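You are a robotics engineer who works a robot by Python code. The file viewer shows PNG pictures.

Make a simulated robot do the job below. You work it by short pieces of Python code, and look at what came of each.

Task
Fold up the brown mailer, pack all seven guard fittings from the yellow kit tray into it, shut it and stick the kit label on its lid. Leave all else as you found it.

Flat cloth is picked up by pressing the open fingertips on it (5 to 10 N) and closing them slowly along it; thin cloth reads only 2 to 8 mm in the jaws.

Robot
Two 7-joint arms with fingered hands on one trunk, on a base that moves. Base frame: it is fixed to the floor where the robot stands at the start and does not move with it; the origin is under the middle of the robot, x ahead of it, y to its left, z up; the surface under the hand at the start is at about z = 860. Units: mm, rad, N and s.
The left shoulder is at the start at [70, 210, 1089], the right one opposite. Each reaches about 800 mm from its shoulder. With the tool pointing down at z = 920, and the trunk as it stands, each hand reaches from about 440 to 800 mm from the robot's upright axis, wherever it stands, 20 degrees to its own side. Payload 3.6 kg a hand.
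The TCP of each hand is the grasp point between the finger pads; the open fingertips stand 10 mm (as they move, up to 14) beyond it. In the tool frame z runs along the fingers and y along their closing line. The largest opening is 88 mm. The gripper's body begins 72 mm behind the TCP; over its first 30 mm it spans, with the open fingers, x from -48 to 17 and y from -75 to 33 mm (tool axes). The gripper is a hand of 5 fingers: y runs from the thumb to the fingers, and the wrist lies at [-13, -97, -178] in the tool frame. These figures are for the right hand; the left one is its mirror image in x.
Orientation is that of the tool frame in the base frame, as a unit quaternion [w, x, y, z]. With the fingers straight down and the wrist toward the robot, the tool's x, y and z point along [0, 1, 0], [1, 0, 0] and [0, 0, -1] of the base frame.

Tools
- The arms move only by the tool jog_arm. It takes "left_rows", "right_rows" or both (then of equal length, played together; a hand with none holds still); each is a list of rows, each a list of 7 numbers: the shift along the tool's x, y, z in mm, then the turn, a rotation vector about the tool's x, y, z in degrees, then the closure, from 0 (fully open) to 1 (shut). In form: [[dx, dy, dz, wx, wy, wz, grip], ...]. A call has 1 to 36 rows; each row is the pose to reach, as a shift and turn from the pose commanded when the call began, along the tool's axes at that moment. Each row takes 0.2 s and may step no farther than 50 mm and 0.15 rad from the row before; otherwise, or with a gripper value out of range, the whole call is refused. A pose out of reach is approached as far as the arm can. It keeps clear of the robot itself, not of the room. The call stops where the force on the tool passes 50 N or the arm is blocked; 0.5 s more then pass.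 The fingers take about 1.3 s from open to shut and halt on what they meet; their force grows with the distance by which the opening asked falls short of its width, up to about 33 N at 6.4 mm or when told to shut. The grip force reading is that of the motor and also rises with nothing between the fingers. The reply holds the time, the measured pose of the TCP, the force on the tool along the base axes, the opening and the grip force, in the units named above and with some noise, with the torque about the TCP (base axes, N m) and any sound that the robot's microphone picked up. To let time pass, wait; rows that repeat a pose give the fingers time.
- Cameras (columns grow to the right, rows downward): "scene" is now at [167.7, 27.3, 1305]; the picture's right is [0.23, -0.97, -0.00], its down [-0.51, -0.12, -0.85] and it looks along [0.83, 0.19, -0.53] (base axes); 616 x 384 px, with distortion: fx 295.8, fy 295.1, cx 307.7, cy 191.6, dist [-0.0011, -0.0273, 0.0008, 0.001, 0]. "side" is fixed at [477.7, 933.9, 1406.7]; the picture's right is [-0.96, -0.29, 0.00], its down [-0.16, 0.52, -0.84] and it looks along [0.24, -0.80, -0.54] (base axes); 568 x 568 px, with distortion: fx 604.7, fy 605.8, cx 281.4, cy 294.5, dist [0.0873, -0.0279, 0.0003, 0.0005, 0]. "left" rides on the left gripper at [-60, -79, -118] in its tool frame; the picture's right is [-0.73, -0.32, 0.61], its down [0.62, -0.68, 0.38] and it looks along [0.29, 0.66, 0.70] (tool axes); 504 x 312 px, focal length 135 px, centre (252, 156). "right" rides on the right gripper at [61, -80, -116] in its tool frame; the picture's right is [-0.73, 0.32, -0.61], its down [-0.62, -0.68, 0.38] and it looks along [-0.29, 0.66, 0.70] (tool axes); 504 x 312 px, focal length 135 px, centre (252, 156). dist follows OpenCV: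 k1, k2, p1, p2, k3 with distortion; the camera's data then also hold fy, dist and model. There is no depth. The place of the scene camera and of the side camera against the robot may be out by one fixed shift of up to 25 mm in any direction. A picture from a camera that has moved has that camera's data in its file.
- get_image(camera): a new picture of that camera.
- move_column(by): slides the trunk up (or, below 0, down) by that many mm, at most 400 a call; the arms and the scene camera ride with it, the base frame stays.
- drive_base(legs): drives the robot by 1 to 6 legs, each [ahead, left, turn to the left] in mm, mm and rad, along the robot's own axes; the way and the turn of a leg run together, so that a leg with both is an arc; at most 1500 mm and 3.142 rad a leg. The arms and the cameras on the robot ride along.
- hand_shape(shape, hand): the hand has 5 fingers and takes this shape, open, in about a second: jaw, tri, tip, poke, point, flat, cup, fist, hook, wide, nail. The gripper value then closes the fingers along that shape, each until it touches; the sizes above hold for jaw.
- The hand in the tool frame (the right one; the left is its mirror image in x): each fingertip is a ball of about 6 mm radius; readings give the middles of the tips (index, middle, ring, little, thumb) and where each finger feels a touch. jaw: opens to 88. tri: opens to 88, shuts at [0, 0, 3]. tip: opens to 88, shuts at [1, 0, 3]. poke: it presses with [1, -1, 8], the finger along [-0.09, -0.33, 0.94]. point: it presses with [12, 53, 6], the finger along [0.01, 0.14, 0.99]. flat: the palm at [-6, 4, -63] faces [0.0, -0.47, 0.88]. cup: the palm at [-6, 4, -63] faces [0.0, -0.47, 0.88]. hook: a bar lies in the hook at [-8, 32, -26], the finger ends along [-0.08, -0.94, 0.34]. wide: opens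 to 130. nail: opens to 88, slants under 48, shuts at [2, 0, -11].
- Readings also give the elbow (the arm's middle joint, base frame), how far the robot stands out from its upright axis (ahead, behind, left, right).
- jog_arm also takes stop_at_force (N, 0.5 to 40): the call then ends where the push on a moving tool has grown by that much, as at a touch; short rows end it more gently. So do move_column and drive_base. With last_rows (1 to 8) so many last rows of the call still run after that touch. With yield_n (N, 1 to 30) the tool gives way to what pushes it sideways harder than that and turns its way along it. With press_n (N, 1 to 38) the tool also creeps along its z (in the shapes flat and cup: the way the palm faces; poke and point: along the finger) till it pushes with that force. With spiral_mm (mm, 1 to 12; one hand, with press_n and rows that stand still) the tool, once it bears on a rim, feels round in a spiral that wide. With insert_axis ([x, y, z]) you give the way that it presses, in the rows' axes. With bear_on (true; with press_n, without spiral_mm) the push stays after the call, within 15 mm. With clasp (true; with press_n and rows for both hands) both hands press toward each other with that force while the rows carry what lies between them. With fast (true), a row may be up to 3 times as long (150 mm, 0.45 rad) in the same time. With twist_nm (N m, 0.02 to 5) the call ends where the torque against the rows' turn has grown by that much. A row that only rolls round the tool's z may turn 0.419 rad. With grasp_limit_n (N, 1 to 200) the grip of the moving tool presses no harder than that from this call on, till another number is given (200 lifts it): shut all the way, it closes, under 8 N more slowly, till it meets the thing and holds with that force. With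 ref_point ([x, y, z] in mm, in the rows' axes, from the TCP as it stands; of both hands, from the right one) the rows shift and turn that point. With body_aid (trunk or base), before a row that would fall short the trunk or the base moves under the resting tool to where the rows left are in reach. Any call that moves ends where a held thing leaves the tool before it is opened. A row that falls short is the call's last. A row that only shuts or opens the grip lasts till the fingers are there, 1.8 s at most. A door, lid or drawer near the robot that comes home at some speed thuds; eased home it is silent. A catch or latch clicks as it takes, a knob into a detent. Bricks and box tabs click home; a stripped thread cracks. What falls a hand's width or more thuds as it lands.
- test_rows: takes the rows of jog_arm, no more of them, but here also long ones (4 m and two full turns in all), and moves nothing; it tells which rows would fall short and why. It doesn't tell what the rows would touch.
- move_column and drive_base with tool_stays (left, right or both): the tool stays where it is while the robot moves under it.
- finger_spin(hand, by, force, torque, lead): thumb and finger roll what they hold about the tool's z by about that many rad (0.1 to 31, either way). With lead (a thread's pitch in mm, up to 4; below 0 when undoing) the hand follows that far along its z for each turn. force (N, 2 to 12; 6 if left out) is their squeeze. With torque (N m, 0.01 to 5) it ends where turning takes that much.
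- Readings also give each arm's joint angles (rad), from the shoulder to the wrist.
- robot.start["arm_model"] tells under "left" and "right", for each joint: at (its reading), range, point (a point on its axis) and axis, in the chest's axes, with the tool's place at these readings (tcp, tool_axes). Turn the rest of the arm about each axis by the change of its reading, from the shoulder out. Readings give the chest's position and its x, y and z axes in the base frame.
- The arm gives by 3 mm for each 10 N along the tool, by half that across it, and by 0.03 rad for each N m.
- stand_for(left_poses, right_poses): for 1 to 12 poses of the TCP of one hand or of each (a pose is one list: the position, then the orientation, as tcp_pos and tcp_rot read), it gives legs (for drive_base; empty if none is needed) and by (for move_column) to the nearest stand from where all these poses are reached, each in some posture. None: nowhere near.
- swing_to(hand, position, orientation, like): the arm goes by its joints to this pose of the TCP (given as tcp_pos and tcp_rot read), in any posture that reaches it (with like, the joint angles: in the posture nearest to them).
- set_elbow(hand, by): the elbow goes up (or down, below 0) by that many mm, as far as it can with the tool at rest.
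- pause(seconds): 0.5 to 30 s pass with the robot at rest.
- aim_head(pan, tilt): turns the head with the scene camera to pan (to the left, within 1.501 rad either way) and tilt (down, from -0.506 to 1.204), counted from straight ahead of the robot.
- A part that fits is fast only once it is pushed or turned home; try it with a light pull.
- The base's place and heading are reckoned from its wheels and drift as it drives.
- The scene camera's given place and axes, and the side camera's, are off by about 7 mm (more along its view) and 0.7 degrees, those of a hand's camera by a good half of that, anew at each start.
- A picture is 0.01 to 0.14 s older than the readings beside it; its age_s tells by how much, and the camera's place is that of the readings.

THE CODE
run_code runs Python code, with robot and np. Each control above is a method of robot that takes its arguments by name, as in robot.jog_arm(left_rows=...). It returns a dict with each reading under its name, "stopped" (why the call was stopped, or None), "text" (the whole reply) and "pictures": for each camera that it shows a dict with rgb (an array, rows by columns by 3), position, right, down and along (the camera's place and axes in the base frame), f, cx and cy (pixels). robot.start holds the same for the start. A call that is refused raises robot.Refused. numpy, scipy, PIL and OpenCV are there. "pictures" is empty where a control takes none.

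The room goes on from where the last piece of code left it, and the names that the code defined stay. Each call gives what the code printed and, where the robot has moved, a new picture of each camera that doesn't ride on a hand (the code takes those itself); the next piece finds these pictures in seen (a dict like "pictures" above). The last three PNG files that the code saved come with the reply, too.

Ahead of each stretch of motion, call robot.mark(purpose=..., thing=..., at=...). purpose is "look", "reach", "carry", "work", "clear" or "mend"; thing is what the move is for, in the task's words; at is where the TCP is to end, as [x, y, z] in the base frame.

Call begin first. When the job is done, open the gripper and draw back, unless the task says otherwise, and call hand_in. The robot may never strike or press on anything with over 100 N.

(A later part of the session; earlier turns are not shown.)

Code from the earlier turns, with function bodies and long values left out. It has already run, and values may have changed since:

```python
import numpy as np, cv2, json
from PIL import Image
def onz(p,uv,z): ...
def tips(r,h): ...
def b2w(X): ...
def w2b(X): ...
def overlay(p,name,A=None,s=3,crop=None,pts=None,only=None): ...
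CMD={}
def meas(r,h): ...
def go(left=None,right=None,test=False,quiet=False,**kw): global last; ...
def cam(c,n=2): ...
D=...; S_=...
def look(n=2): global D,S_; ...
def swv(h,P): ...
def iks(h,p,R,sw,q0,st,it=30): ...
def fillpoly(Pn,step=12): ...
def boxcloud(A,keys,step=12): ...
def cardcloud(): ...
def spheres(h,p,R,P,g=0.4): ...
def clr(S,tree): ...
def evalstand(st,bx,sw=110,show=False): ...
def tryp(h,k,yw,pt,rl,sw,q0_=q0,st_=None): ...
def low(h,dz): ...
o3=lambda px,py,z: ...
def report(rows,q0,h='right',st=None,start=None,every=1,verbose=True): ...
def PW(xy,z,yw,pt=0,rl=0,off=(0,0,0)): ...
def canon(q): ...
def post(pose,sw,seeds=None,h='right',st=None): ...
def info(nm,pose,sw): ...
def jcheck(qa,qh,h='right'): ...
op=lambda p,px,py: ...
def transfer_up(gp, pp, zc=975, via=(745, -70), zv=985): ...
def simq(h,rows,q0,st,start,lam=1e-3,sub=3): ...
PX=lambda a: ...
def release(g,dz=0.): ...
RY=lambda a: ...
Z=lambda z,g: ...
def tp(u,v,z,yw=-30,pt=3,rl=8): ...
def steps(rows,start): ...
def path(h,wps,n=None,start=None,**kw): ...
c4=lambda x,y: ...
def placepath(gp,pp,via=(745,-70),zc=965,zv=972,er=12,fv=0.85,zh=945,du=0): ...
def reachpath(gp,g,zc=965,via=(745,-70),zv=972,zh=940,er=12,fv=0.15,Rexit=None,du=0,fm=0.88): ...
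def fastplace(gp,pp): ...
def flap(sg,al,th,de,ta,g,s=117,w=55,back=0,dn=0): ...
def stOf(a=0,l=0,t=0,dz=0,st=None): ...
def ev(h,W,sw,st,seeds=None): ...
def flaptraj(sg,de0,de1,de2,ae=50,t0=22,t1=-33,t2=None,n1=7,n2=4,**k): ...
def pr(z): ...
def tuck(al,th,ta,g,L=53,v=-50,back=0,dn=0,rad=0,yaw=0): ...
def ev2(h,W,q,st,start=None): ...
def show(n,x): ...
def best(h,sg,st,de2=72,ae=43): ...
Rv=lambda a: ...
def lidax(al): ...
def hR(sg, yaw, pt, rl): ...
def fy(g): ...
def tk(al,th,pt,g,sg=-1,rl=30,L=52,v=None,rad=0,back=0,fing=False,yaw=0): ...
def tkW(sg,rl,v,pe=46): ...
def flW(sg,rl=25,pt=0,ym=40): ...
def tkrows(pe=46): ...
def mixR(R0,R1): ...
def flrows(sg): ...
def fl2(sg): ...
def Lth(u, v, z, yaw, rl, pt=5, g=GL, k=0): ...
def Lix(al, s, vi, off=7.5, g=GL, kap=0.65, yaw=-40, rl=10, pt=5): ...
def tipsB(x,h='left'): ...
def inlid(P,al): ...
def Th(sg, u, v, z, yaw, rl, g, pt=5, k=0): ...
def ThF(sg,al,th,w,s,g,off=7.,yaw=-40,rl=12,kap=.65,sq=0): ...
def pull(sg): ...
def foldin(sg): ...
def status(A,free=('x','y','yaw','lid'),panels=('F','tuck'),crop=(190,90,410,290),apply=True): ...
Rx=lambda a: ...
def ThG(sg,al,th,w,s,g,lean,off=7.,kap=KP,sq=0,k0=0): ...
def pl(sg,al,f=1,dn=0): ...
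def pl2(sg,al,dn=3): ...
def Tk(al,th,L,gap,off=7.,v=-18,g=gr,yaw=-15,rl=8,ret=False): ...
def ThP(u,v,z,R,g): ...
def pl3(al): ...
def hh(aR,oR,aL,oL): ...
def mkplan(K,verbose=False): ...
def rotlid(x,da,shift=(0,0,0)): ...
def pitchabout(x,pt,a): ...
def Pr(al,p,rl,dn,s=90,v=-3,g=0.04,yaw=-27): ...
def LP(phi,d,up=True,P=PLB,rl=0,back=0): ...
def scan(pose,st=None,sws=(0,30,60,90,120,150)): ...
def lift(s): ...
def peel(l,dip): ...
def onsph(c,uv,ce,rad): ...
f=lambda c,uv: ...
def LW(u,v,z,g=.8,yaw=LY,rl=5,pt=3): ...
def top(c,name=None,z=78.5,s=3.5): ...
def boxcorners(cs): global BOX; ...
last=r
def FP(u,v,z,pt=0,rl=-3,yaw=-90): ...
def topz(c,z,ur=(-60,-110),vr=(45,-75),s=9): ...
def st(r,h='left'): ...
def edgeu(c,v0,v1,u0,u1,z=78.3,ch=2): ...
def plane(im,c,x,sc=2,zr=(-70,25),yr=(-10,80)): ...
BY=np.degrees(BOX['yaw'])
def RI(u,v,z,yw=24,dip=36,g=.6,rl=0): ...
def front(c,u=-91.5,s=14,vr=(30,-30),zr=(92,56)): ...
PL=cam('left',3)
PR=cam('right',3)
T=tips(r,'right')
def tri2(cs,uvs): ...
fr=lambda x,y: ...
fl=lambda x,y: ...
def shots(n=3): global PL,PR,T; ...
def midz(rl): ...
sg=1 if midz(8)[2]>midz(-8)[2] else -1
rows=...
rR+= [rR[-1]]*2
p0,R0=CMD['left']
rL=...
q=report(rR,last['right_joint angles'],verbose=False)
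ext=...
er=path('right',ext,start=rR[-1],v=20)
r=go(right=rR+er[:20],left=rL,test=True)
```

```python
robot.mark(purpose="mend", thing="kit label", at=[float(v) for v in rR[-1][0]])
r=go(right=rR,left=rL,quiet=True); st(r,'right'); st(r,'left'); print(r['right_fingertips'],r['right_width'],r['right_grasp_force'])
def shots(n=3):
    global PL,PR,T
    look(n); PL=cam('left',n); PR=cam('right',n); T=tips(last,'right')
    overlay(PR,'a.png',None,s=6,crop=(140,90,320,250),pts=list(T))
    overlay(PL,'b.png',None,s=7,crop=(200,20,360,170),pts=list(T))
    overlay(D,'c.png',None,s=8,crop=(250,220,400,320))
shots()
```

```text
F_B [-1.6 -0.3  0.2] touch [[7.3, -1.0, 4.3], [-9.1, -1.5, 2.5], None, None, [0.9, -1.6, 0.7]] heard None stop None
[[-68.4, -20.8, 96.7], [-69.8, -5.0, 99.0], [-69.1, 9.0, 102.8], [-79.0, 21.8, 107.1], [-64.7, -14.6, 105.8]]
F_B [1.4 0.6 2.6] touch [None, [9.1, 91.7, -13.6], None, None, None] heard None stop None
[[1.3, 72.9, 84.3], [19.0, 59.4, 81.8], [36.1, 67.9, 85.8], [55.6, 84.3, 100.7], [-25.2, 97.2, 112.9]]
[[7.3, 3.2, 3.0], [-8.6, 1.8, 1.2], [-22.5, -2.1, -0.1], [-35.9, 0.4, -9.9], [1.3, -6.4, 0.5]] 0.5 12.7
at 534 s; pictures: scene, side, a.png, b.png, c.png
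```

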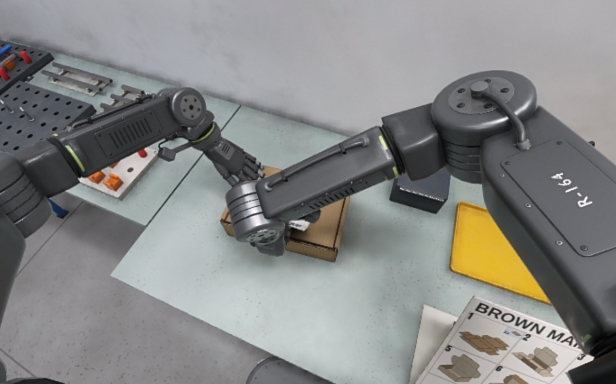

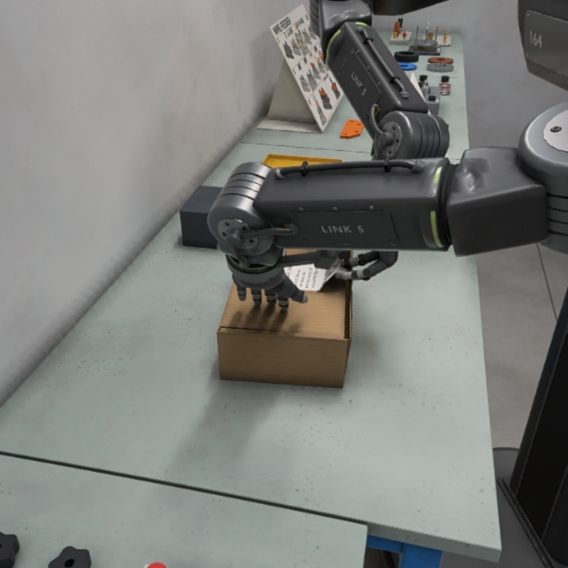

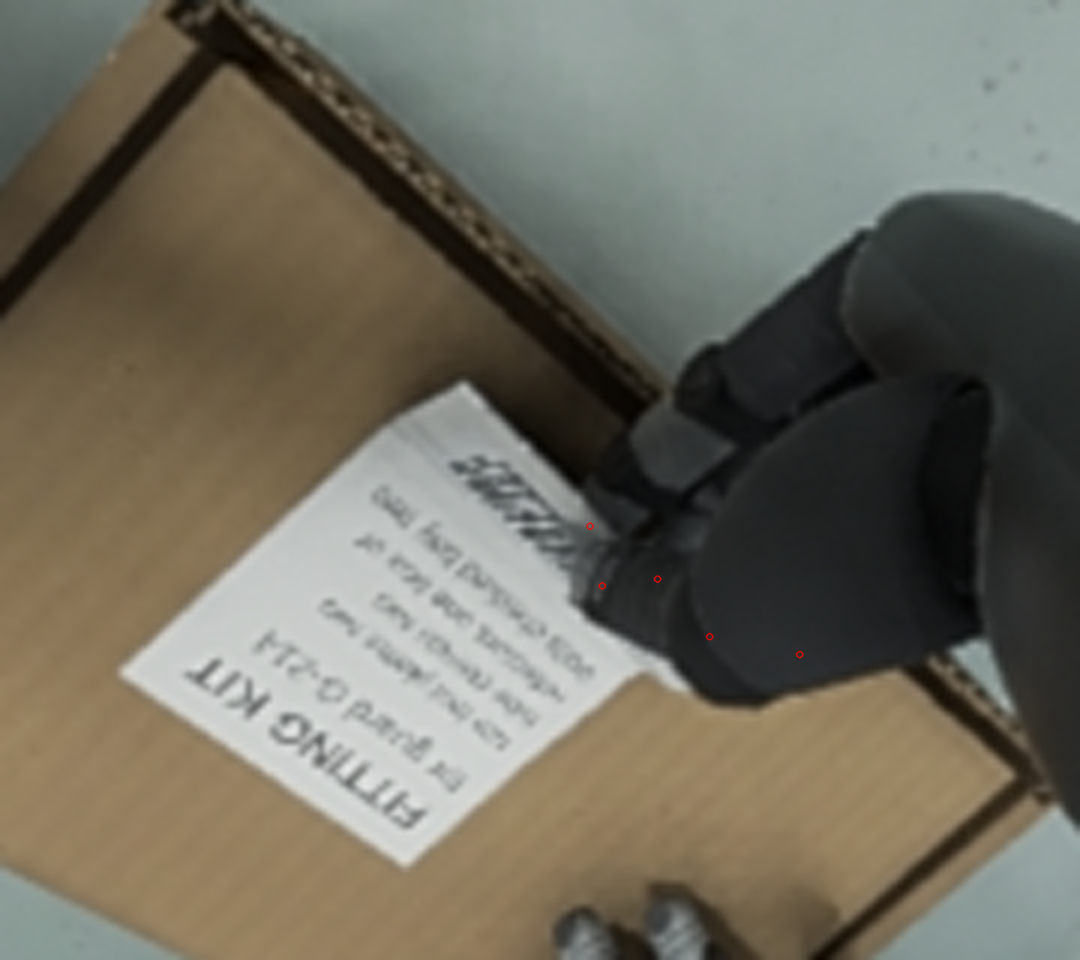

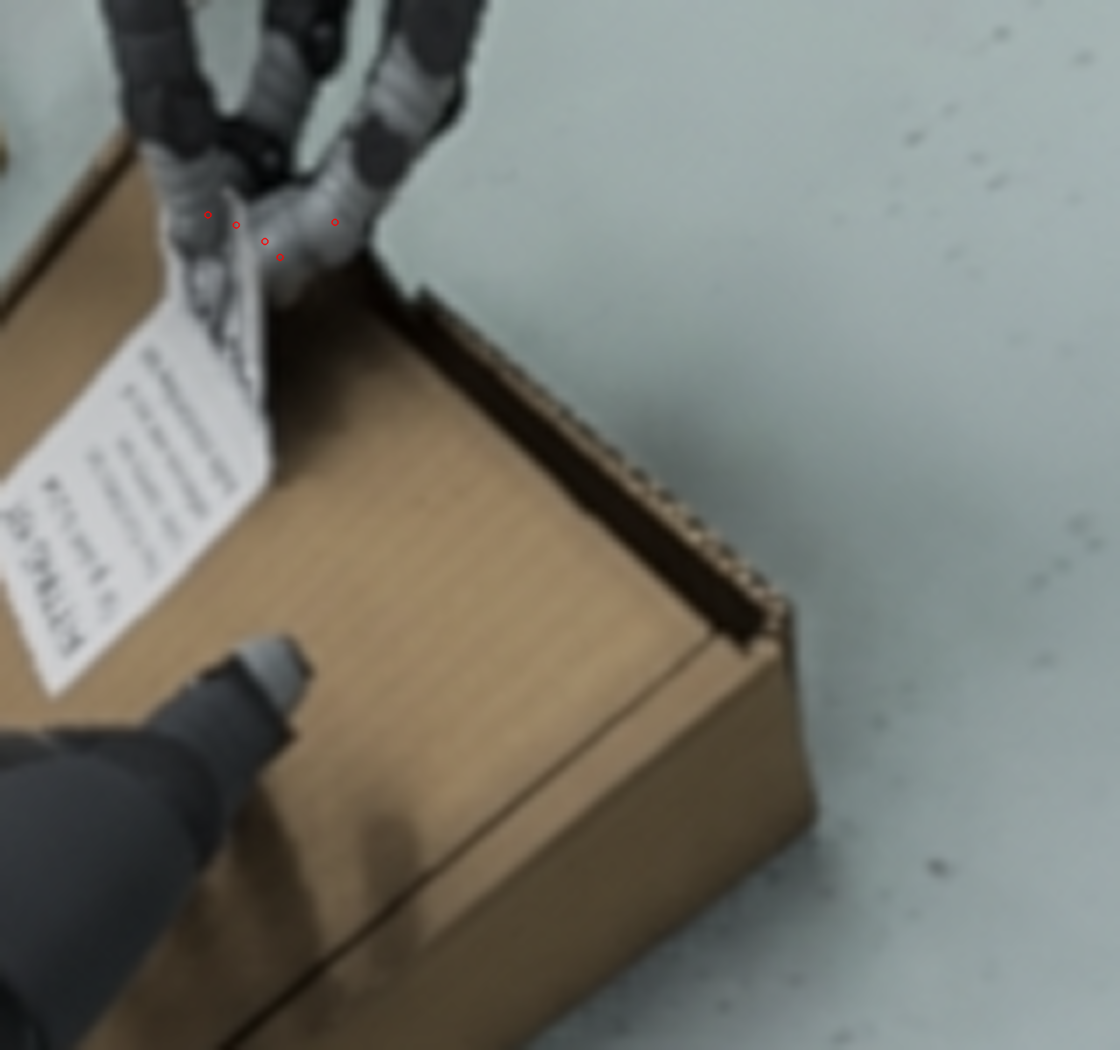

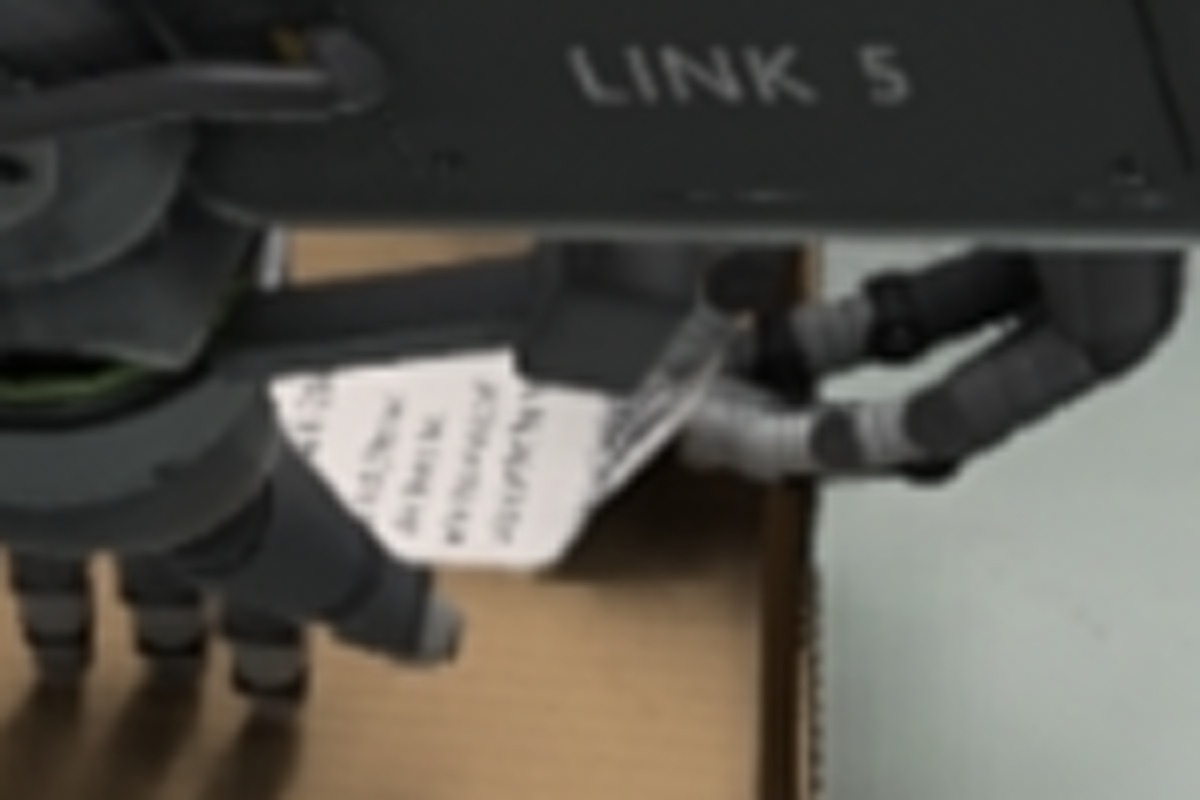

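```python
p0,R0=CMD['right']; pc=w2b(p0+R0@[0,0,3]); pm=w2b(meas(last,'right')[0]+meas(last,'right')[1]@[0,-1.3,2.3]); print('cmd pinch',pc.round(1),'meas',pm.round(1))
def PP(u,v,z,dip,yw=3,g=1.): return (*LP(BY+yw,dip,False,b2w([u,v,z])),g)
off=pc-pm; off[1]=0
rows=[]
for l,th in ((38,47),(43,52),(50,55),(58,56),(67,56),(76,56),(85,56),(94,56),(101,56),(106,56),(109,56)):
    uh=min(-40+l-36,26); t=np.radians(th)
    rows.append(PP(uh-l*np.cos(t)+off[0],pc[1]-0.04*(l-36)*.4,78+l*np.sin(t)+off[2],min(39+(l-34)*.35,48)))
print([w2b(x[0]).round().tolist() for x in rows]); report(rows,last['right_joint angles'],verbose=False)
robot.mark(purpose="mend", thing="kit label", at=[float(v) for v in rows[-1][0]])
r=go(right=rows,quiet=True,stop_at_force=6); st(r,'right'); st(r,'left'); print(r['right_fingertips'],r['right_width'],r['right_grasp_force'])
look(3); PL=cam('left',3); PR=cam('right',3); T=tips(last,'right')
overlay(PR,'a.png',None,s=5,crop=(120,70,340,270),pts=list(T))
overlay(PL,'b.png',None,s=5,crop=(150,0,380,200),pts=list(T))
overlay(D,'c.png',None,s=7,crop=(230,190,400,330))
```

```text
cmd pinch [-67.4 -16.3  99.3] meas [-66.5 -13.4 100.7]
[[-67.0, -16.0, 106.0], [-63.0, -17.0, 113.0], [-58.0, -17.0, 120.0], [-53.0, -17.0, 127.0], [-49.0, -17.0, 134.0], [-45.0, -17.0, 142.0], [-41.0, -17.0, 149.0], [-37.0, -17.0, 157.0], [-34.0, -17.0, 163.0], [-36.0, -18.0, 167.0], [-38.0, -18.0, 169.0]]
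=> emax 0.0 card 164 lid 18 wall 19 disp 237 dqmax 0.08 margin 0.17 d 432-440 sw_end 110 [ 1.64  0.07 -2.01  1.71  1.49 -1.16 -1.28]
F_B [-0.8 -0.   0.4] touch [[0.4, -2.6, 2.2], [-7.7, -0.9, 1.7], None, None, [-0.5, -3.5, 1.9]] heard None stop None
[[-36.2, -18.4, 168.4], [-38.1, -9.0, 167.3], [-37.3, 5.9, 171.4], [-46.4, 18.9, 177.1], [-31.1, -14.7, 174.0]]
F_B [-0.8 -0.5  3.2] touch [None, [8.6, 90.3, -12.7], None, None, None] heard None stop None
[[1.5, 70.9, 84.7], [18.8, 59.9, 82.0], [36.3, 66.0, 86.1], [55.8, 82.5, 101.0], [-25.1, 95.3, 113.2]]
[[1.9, 0.0, 2.0], [-7.6, 1.8, 1.9], [-22.5, -2.1, -0.1], [-35.9, 0.4, -9.9], [-1.6, -7.6, 1.4]] 0.2 12.1
at 538 s; pictures: scene, side, a.png, b.png, c.png
```

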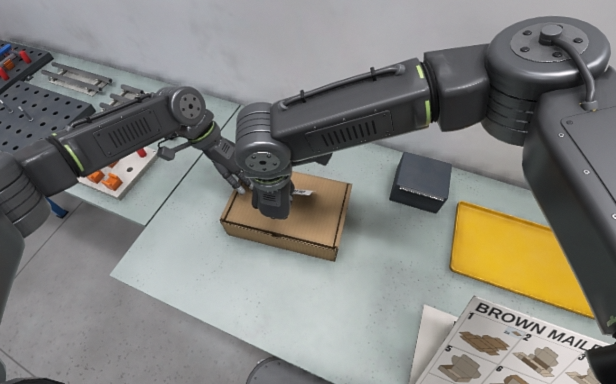

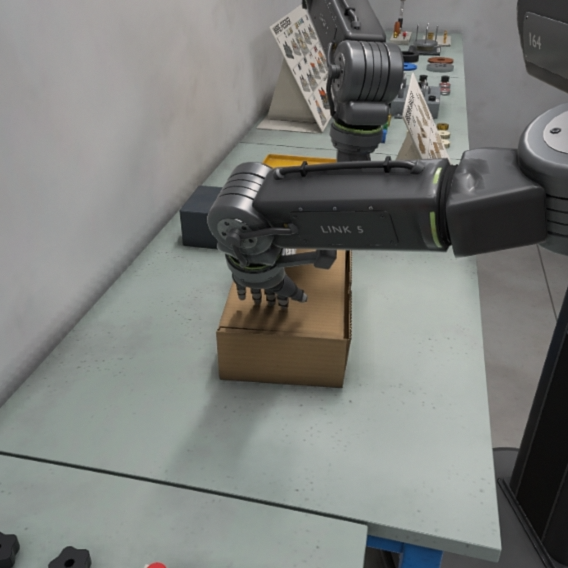

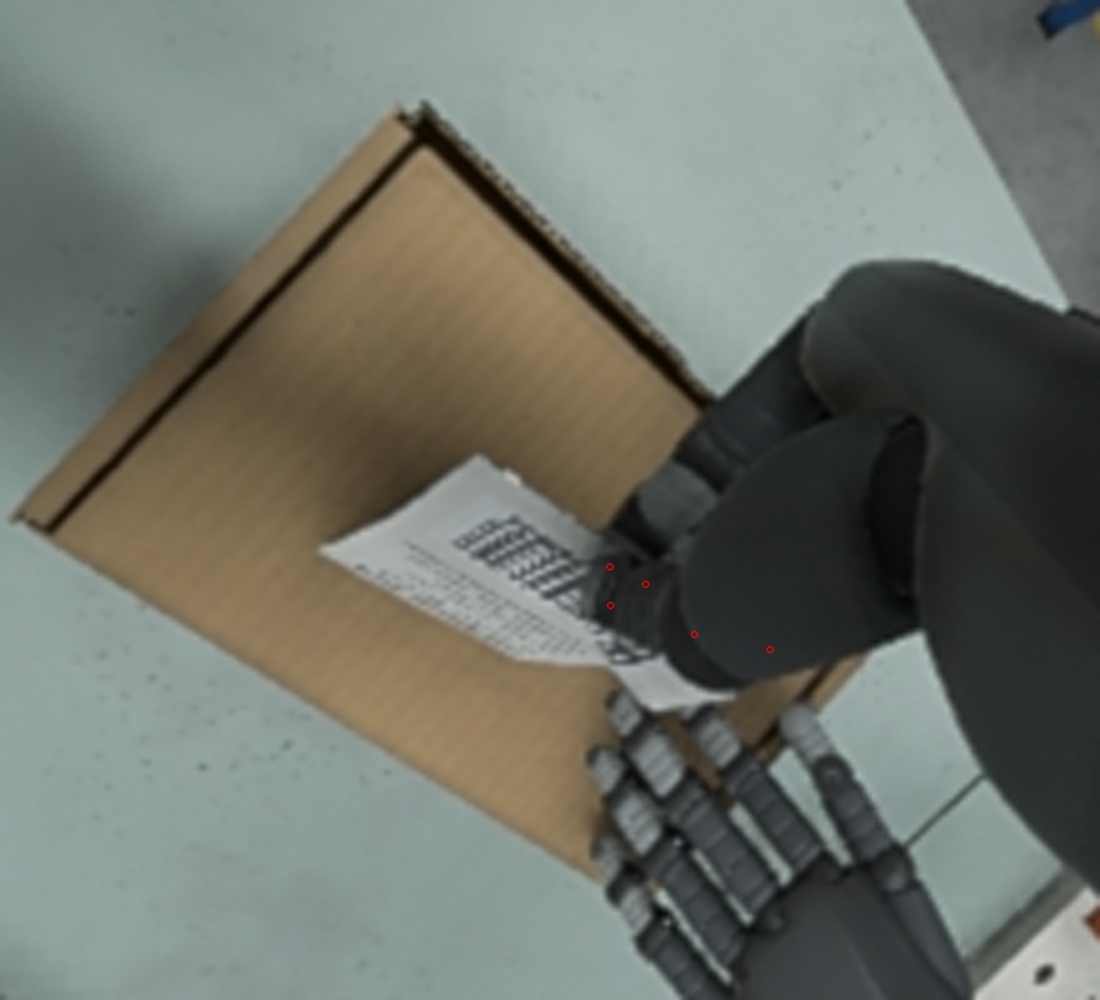

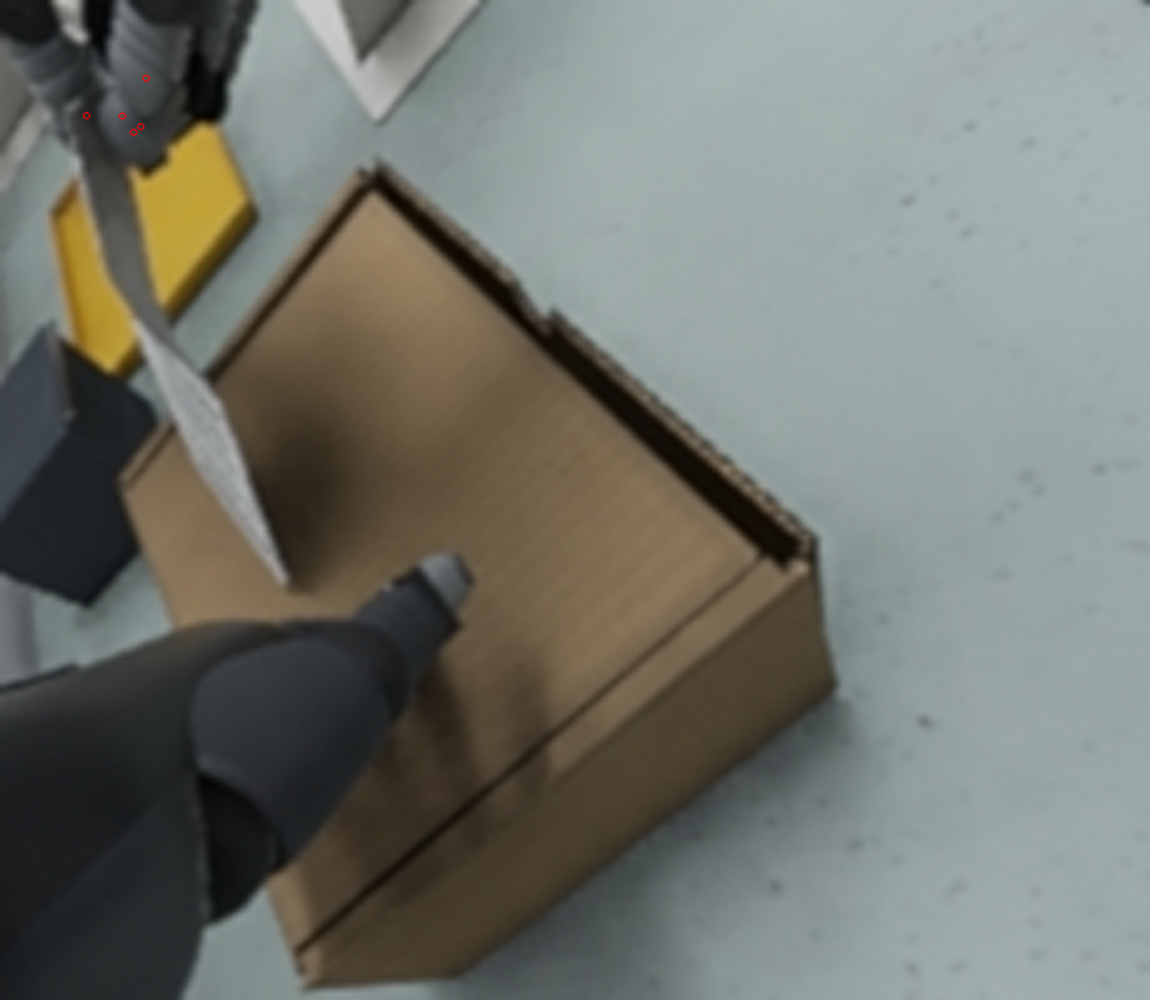

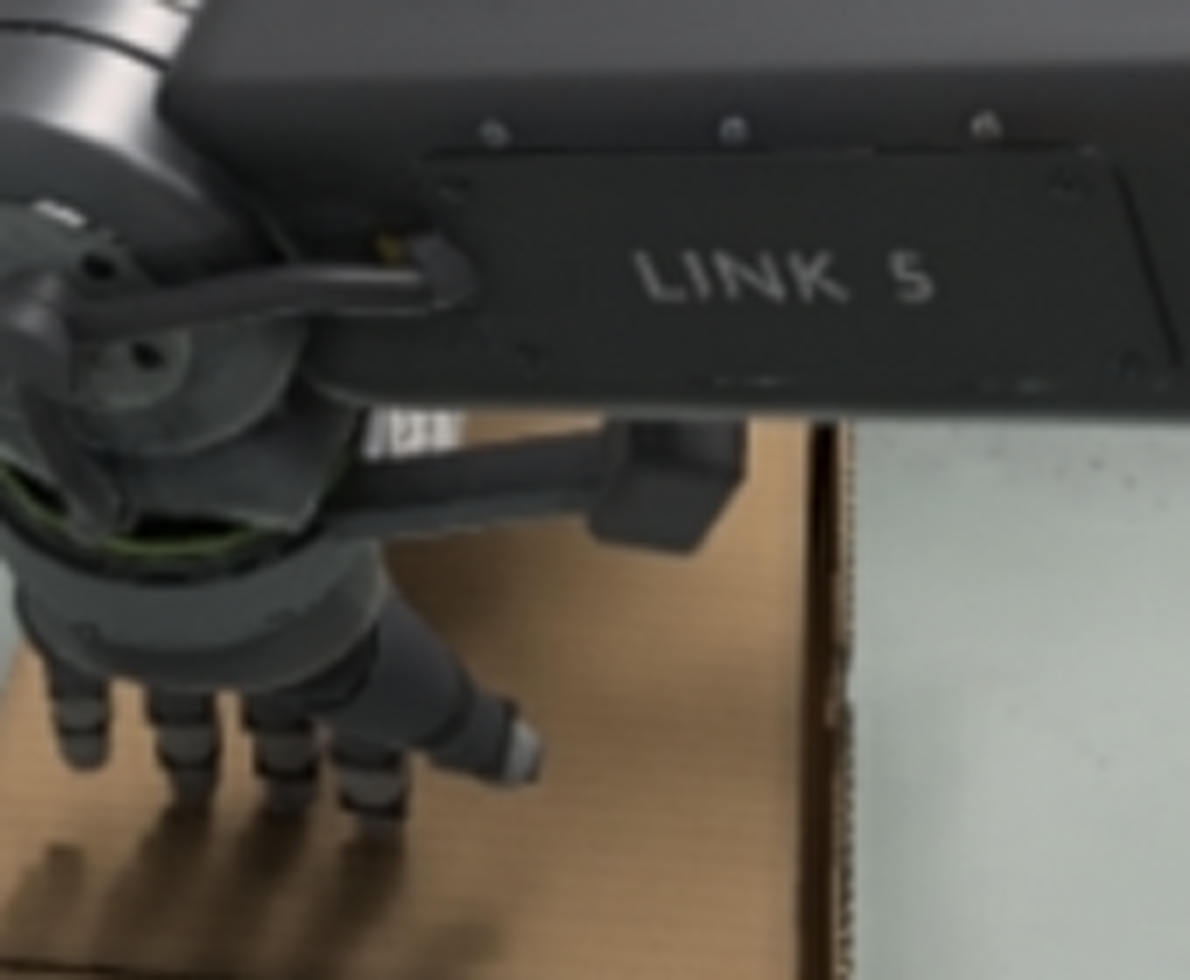

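```python
fr=lambda x,y:(120+(x+.5)/5-.5,70+(y+.5)/5-.5); fl=lambda x,y:(150+(x+.5)/5-.5,(y+.5)/5-.5)
for n,a,b in (('far L',(520,660),(288,585)),('far R',(320,551),(220,400)),('lid FR',(424,145),(374,192))):
    print(n,tri2([PR,PL],[fr(*a),fl(*b)]))
print('near R',onsph(PR,fr(480,455),b2w([-34,-15,171]),40),'near L',onsph(PR,fr(735,697),b2w([-34,-15,171]),38))
Image.fromarray(np.hstack([top(S_,s=3),top(PR,s=3)])).save('a.png')
overlay(PR,'b.png',None,s=11,crop=(175,150,275,220))
overlay(PL,'c.png',None,s=9,crop=(150,10,250,130))
```

```text
far L (array([25.7, 15.6, 82.8]), np.float64(1.3))
far R (array([ 17.7, -60.8, 101.2]), np.float64(8.0))
lid FR (array([ -79.4, -119.6,   73.4]), np.float64(1.3))
near R [array([-36.7, -54.9, 169.2]), array([-35.3, -53.9, 161.7])] near L [array([-39.8,  -0.3, 205.6]), array([-32.9,  22.9, 174.1])]
at 538 s; pictures: a.png, b.png, c.png
```

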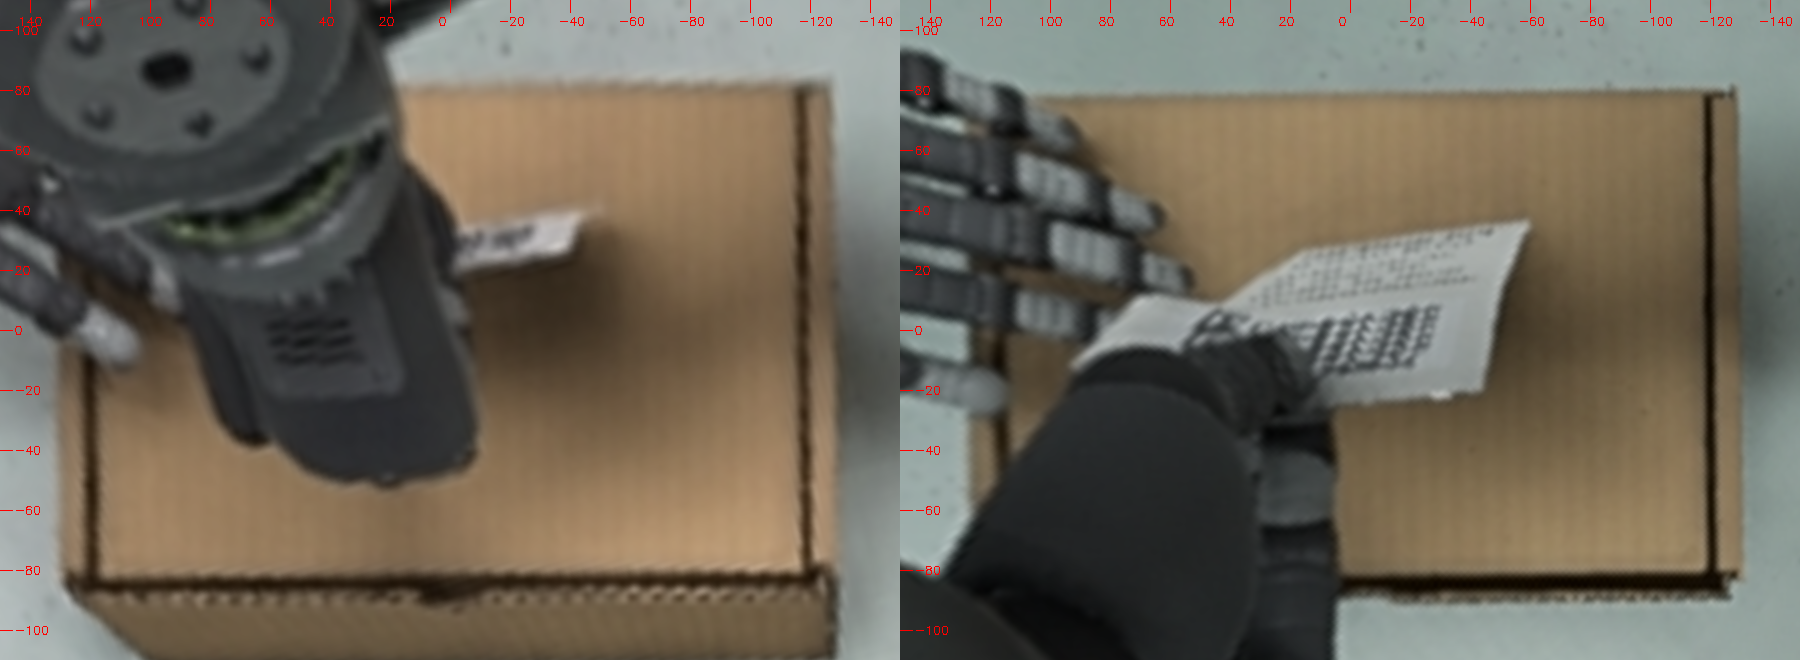

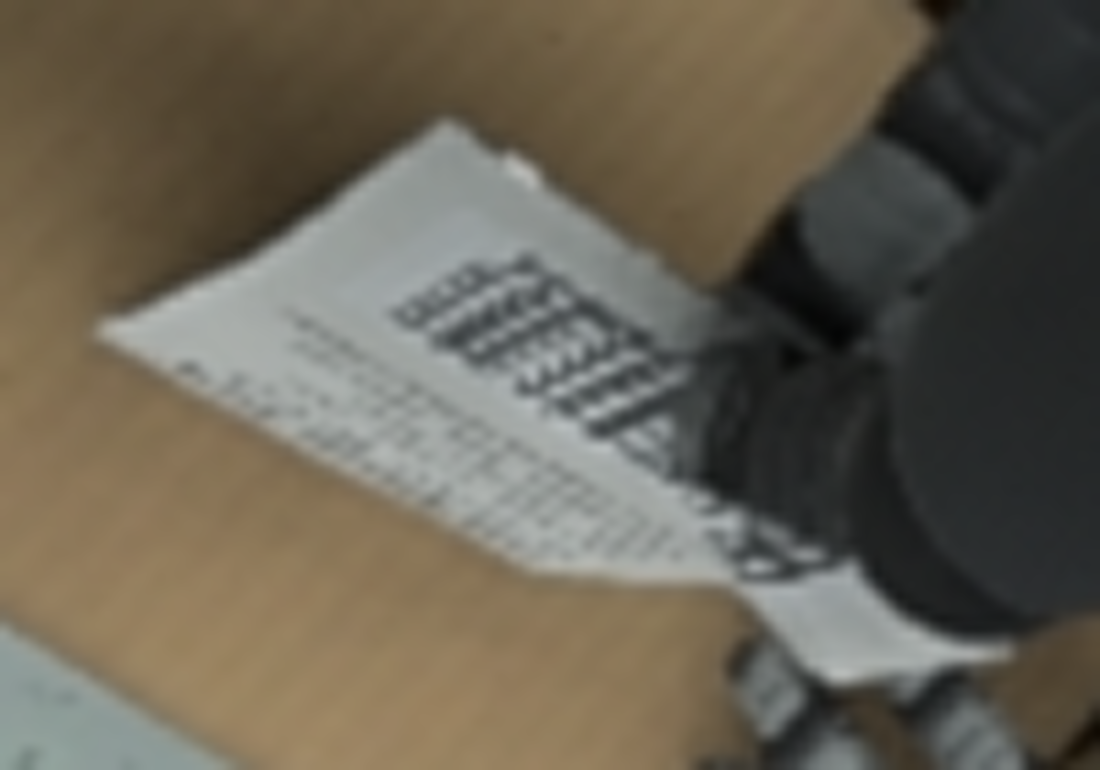

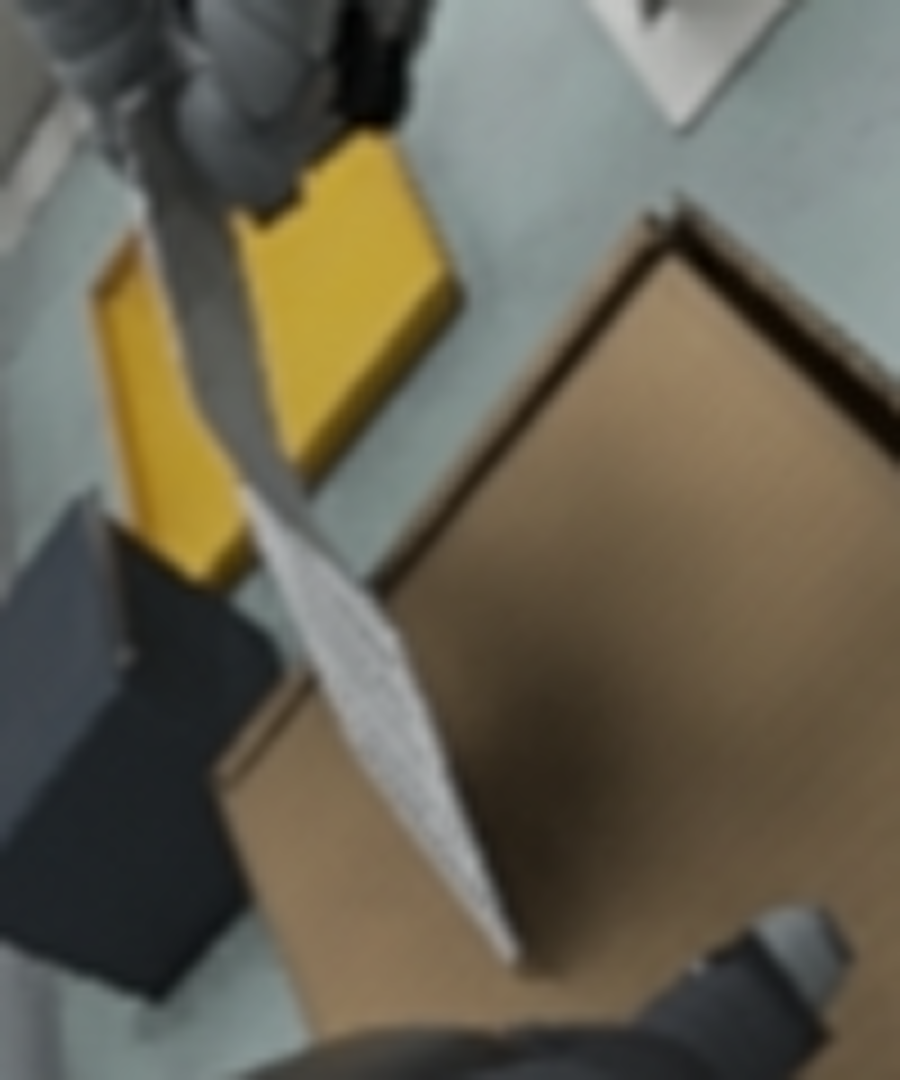

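```python
p0,R0=CMD['right']; print(w2b(p0+R0@[0,0,3]).round(1))
rows=path('right',[PP(-37,-17,175,42),PP(-30,-12,172,32),PP(-25,-8,160,25)],v=15,w=.1)
report(rows,last['right_joint angles'],verbose=False); print(len(rows))
r=go(right=rows,quiet=True); st(r,'right'); st(r,'left'); print(r['right_fingertips'],r['right_width'],r['right_grasp_force'])
look(3); PL=cam('left',3); PR=cam('right',3); T=tips(last,'right')
overlay(PR,'a.png',None,s=7,crop=(150,110,300,250),pts=list(T))
overlay(PL,'b.png',None,s=5,crop=(120,0,350,200),pts=list(T))
overlay(S_,'c.png',None,s=8,crop=(220,140,360,270))
```

```text
[-35.8 -17.5 167. ]
=> emax 0.0 card 192 lid 52 wall 52 disp 242 dqmax 0.08 margin 0.17 d 417-431 sw_end 118 [ 1.67 -0.1  -2.16  1.79  1.09 -1.24 -0.88]
7
F_B [-0.3 -0.6  0.1] touch [[1.4, -3.6, 2.5], [-8.3, -1.5, 1.9], None, None, [0.3, -4.0, 1.8]] heard None stop None
[[-25.6, -7.9, 159.2], [-27.0, 1.5, 157.6], [-27.9, 16.4, 162.0], [-38.6, 29.2, 163.9], [-23.2, -4.3, 166.3]]
F_B [-0.4 -0.5  2. ] touch [None, [9.2, 90.5, -12.1], None, None, None] heard None stop None
[[1.6, 71.2, 84.3], [19.0, 60.2, 81.6], [36.4, 66.4, 85.7], [55.8, 82.9, 100.6], [-25.0, 95.5, 112.8]]
[[1.9, 0.0, 2.0], [-7.6, 1.8, 1.9], [-22.5, -2.1, -0.1], [-35.9, 0.4, -9.9], [-1.6, -7.6, 1.4]] 0.2 12.0
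at 540 s; pictures: scene, side, a.png, b.png, c.png
```

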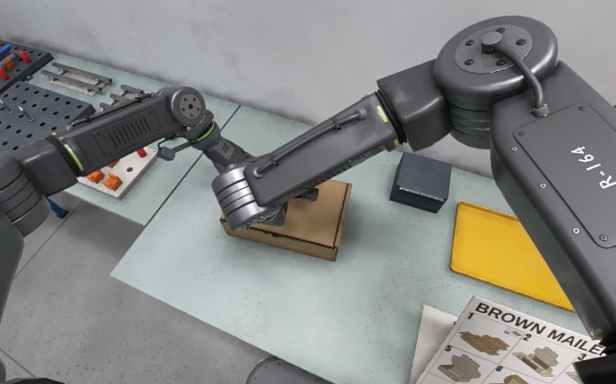

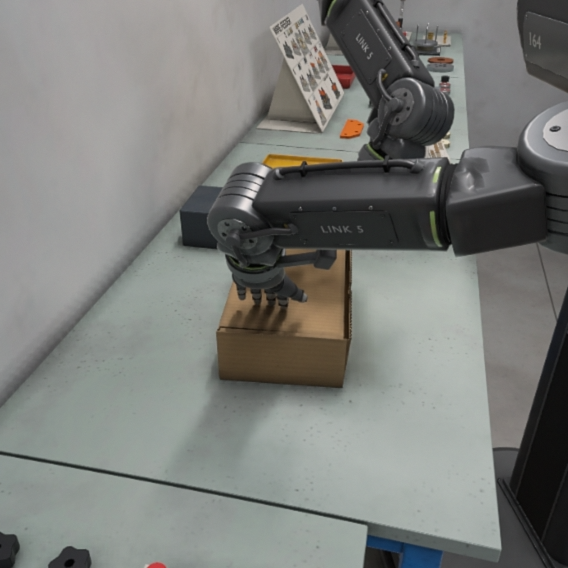

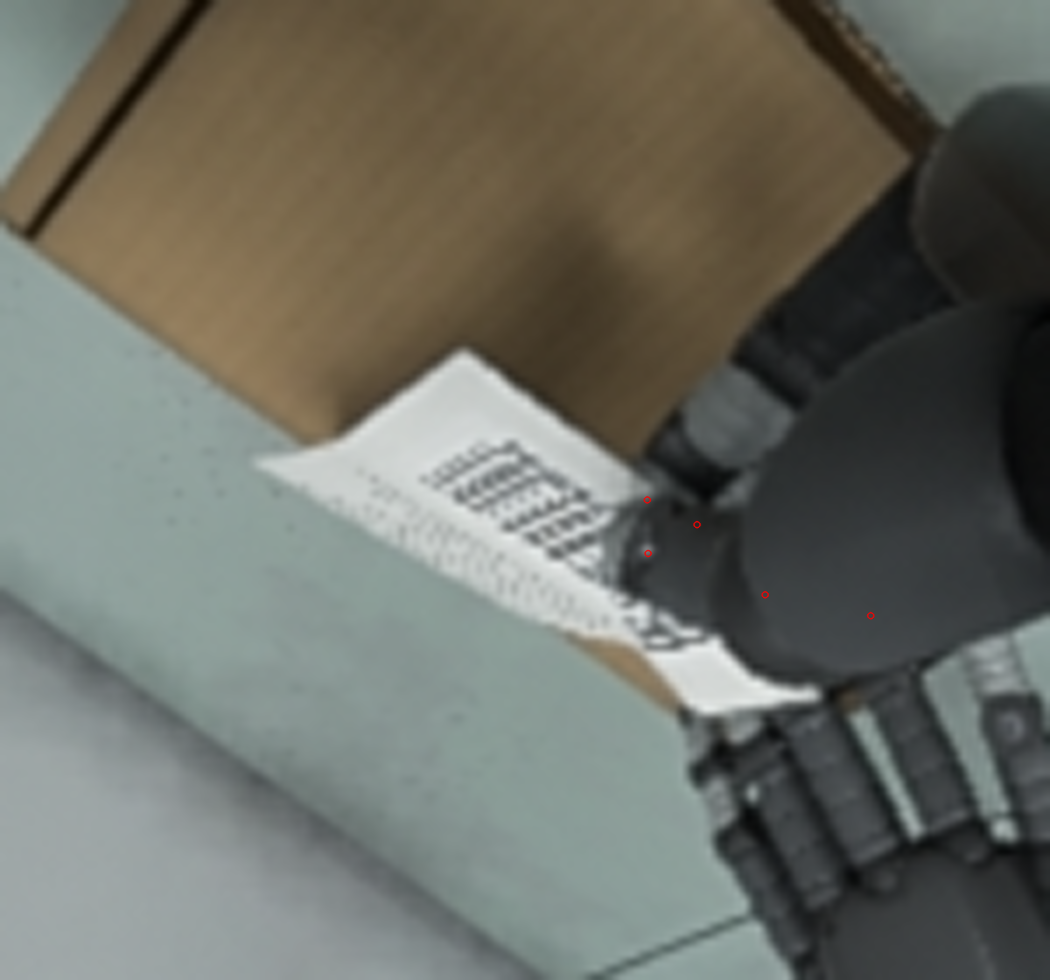

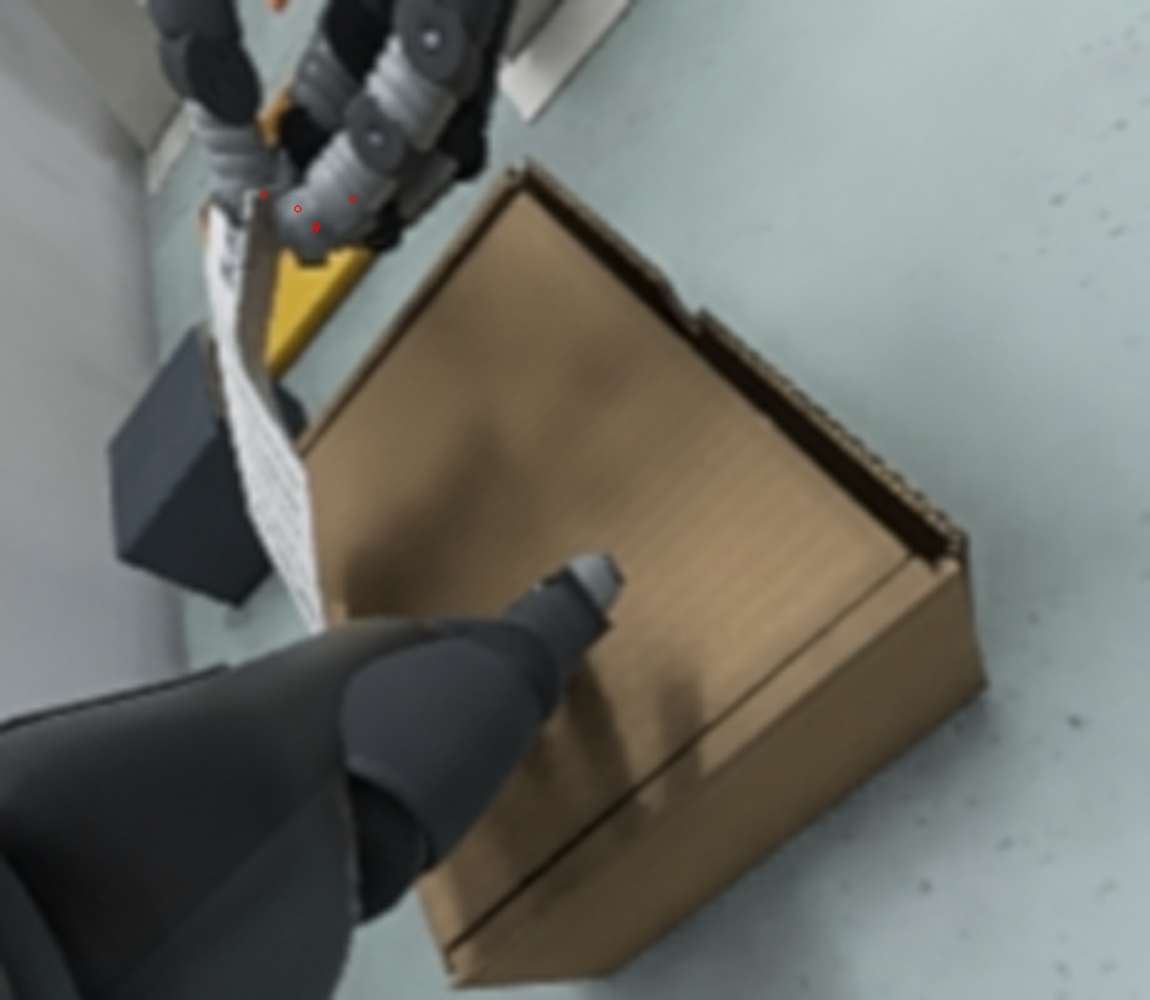

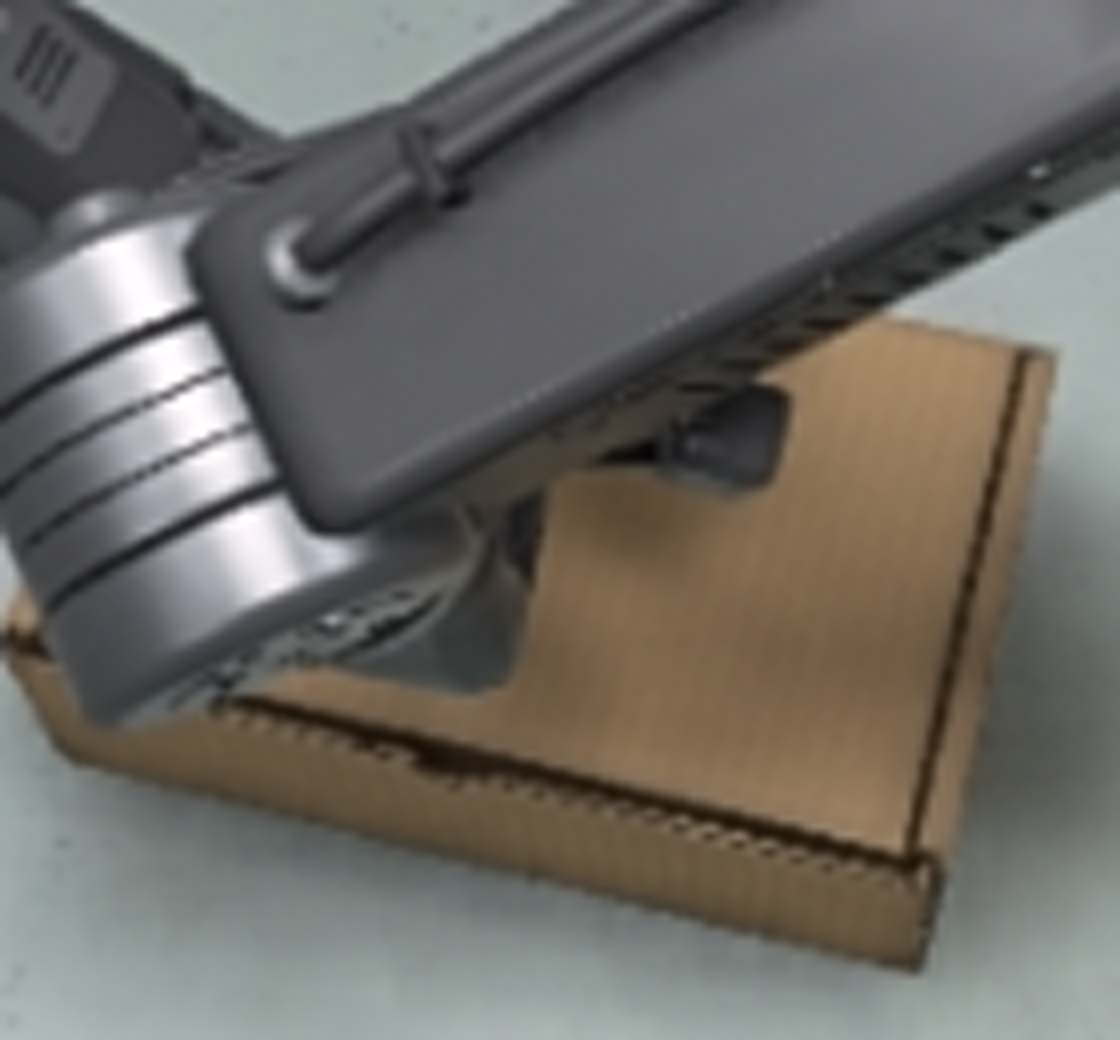

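```python
fr=lambda x,y:(150+(x+.5)/7-.5,110+(y+.5)/7-.5); fl=lambda x,y:(120+(x+.5)/5-.5,(y+.5)/5-.5)
for n,a,b in (('far L',(568,632),(328,640)),('far R',(253,462),(305,462)),('near R',(464,348),(208,205)),('near L',(820,692),(255,193)),('lid FR',None,None)):
    if a: print(n,tri2([PR,PL],[fr(*a),fl(*b)]))
p,R=meas(last,'right'); pin=p+R@[-1,-3.3,1.8]; print('pinch',w2b(pin).round(1))
for rad in (106,112): print(rad,'farL',onsph(PR,fr(568,632),pin,rad)[1],'farR',onsph(PR,fr(253,462),pin,rad)[1], 'farR(L)',onsph(PL,fl(305,462),pin,rad))
overlay(PL,'b.png',None,s=10,crop=(140,25,230,140))
f=lambda c,uv:w2b(np.ravel(onz(c,np.array(uv),941.))).round(1)
print('shadow R',f(PR,fr(330,405)),f(PL,fl(345,570)),'lid back',f(PR,fr(300,437)),f(PR,fr(30,237)))
```

```text
far L (array([ 52.5,  32.7, 109.1]), np.float64(2.0))
far R (array([ 46.6, -49.4, 114.1]), np.float64(8.9))
near R (array([-14.3, -43. , 159. ]), np.float64(9.3))
near L (array([-27.6,  27.7, 174.9]), np.float64(1.3))
pinch [-24.6  -5.  162.2]
106 farL [ 54.5  34.9 103.9] farR [ 59.  -49.3 114.3] farR(L) [array([-13.5,  99.8, 174. ]), array([ 44.2, -59.7, 103. ])]
112 farL [58.2 37.3 99.8] farR [ 63.9 -48.8 109.4] farR(L) [array([-15.7, 105.7, 176.6]), array([ 46.4, -65.7, 100.4])]
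shadow R [ 65.2 -42.7  78. ] [ 65.6 -39.2  78. ] lid back [ 79.1 -42.2  78. ] [  79.2 -117.5   78. ]
at 540 s; pictures: b.png
```

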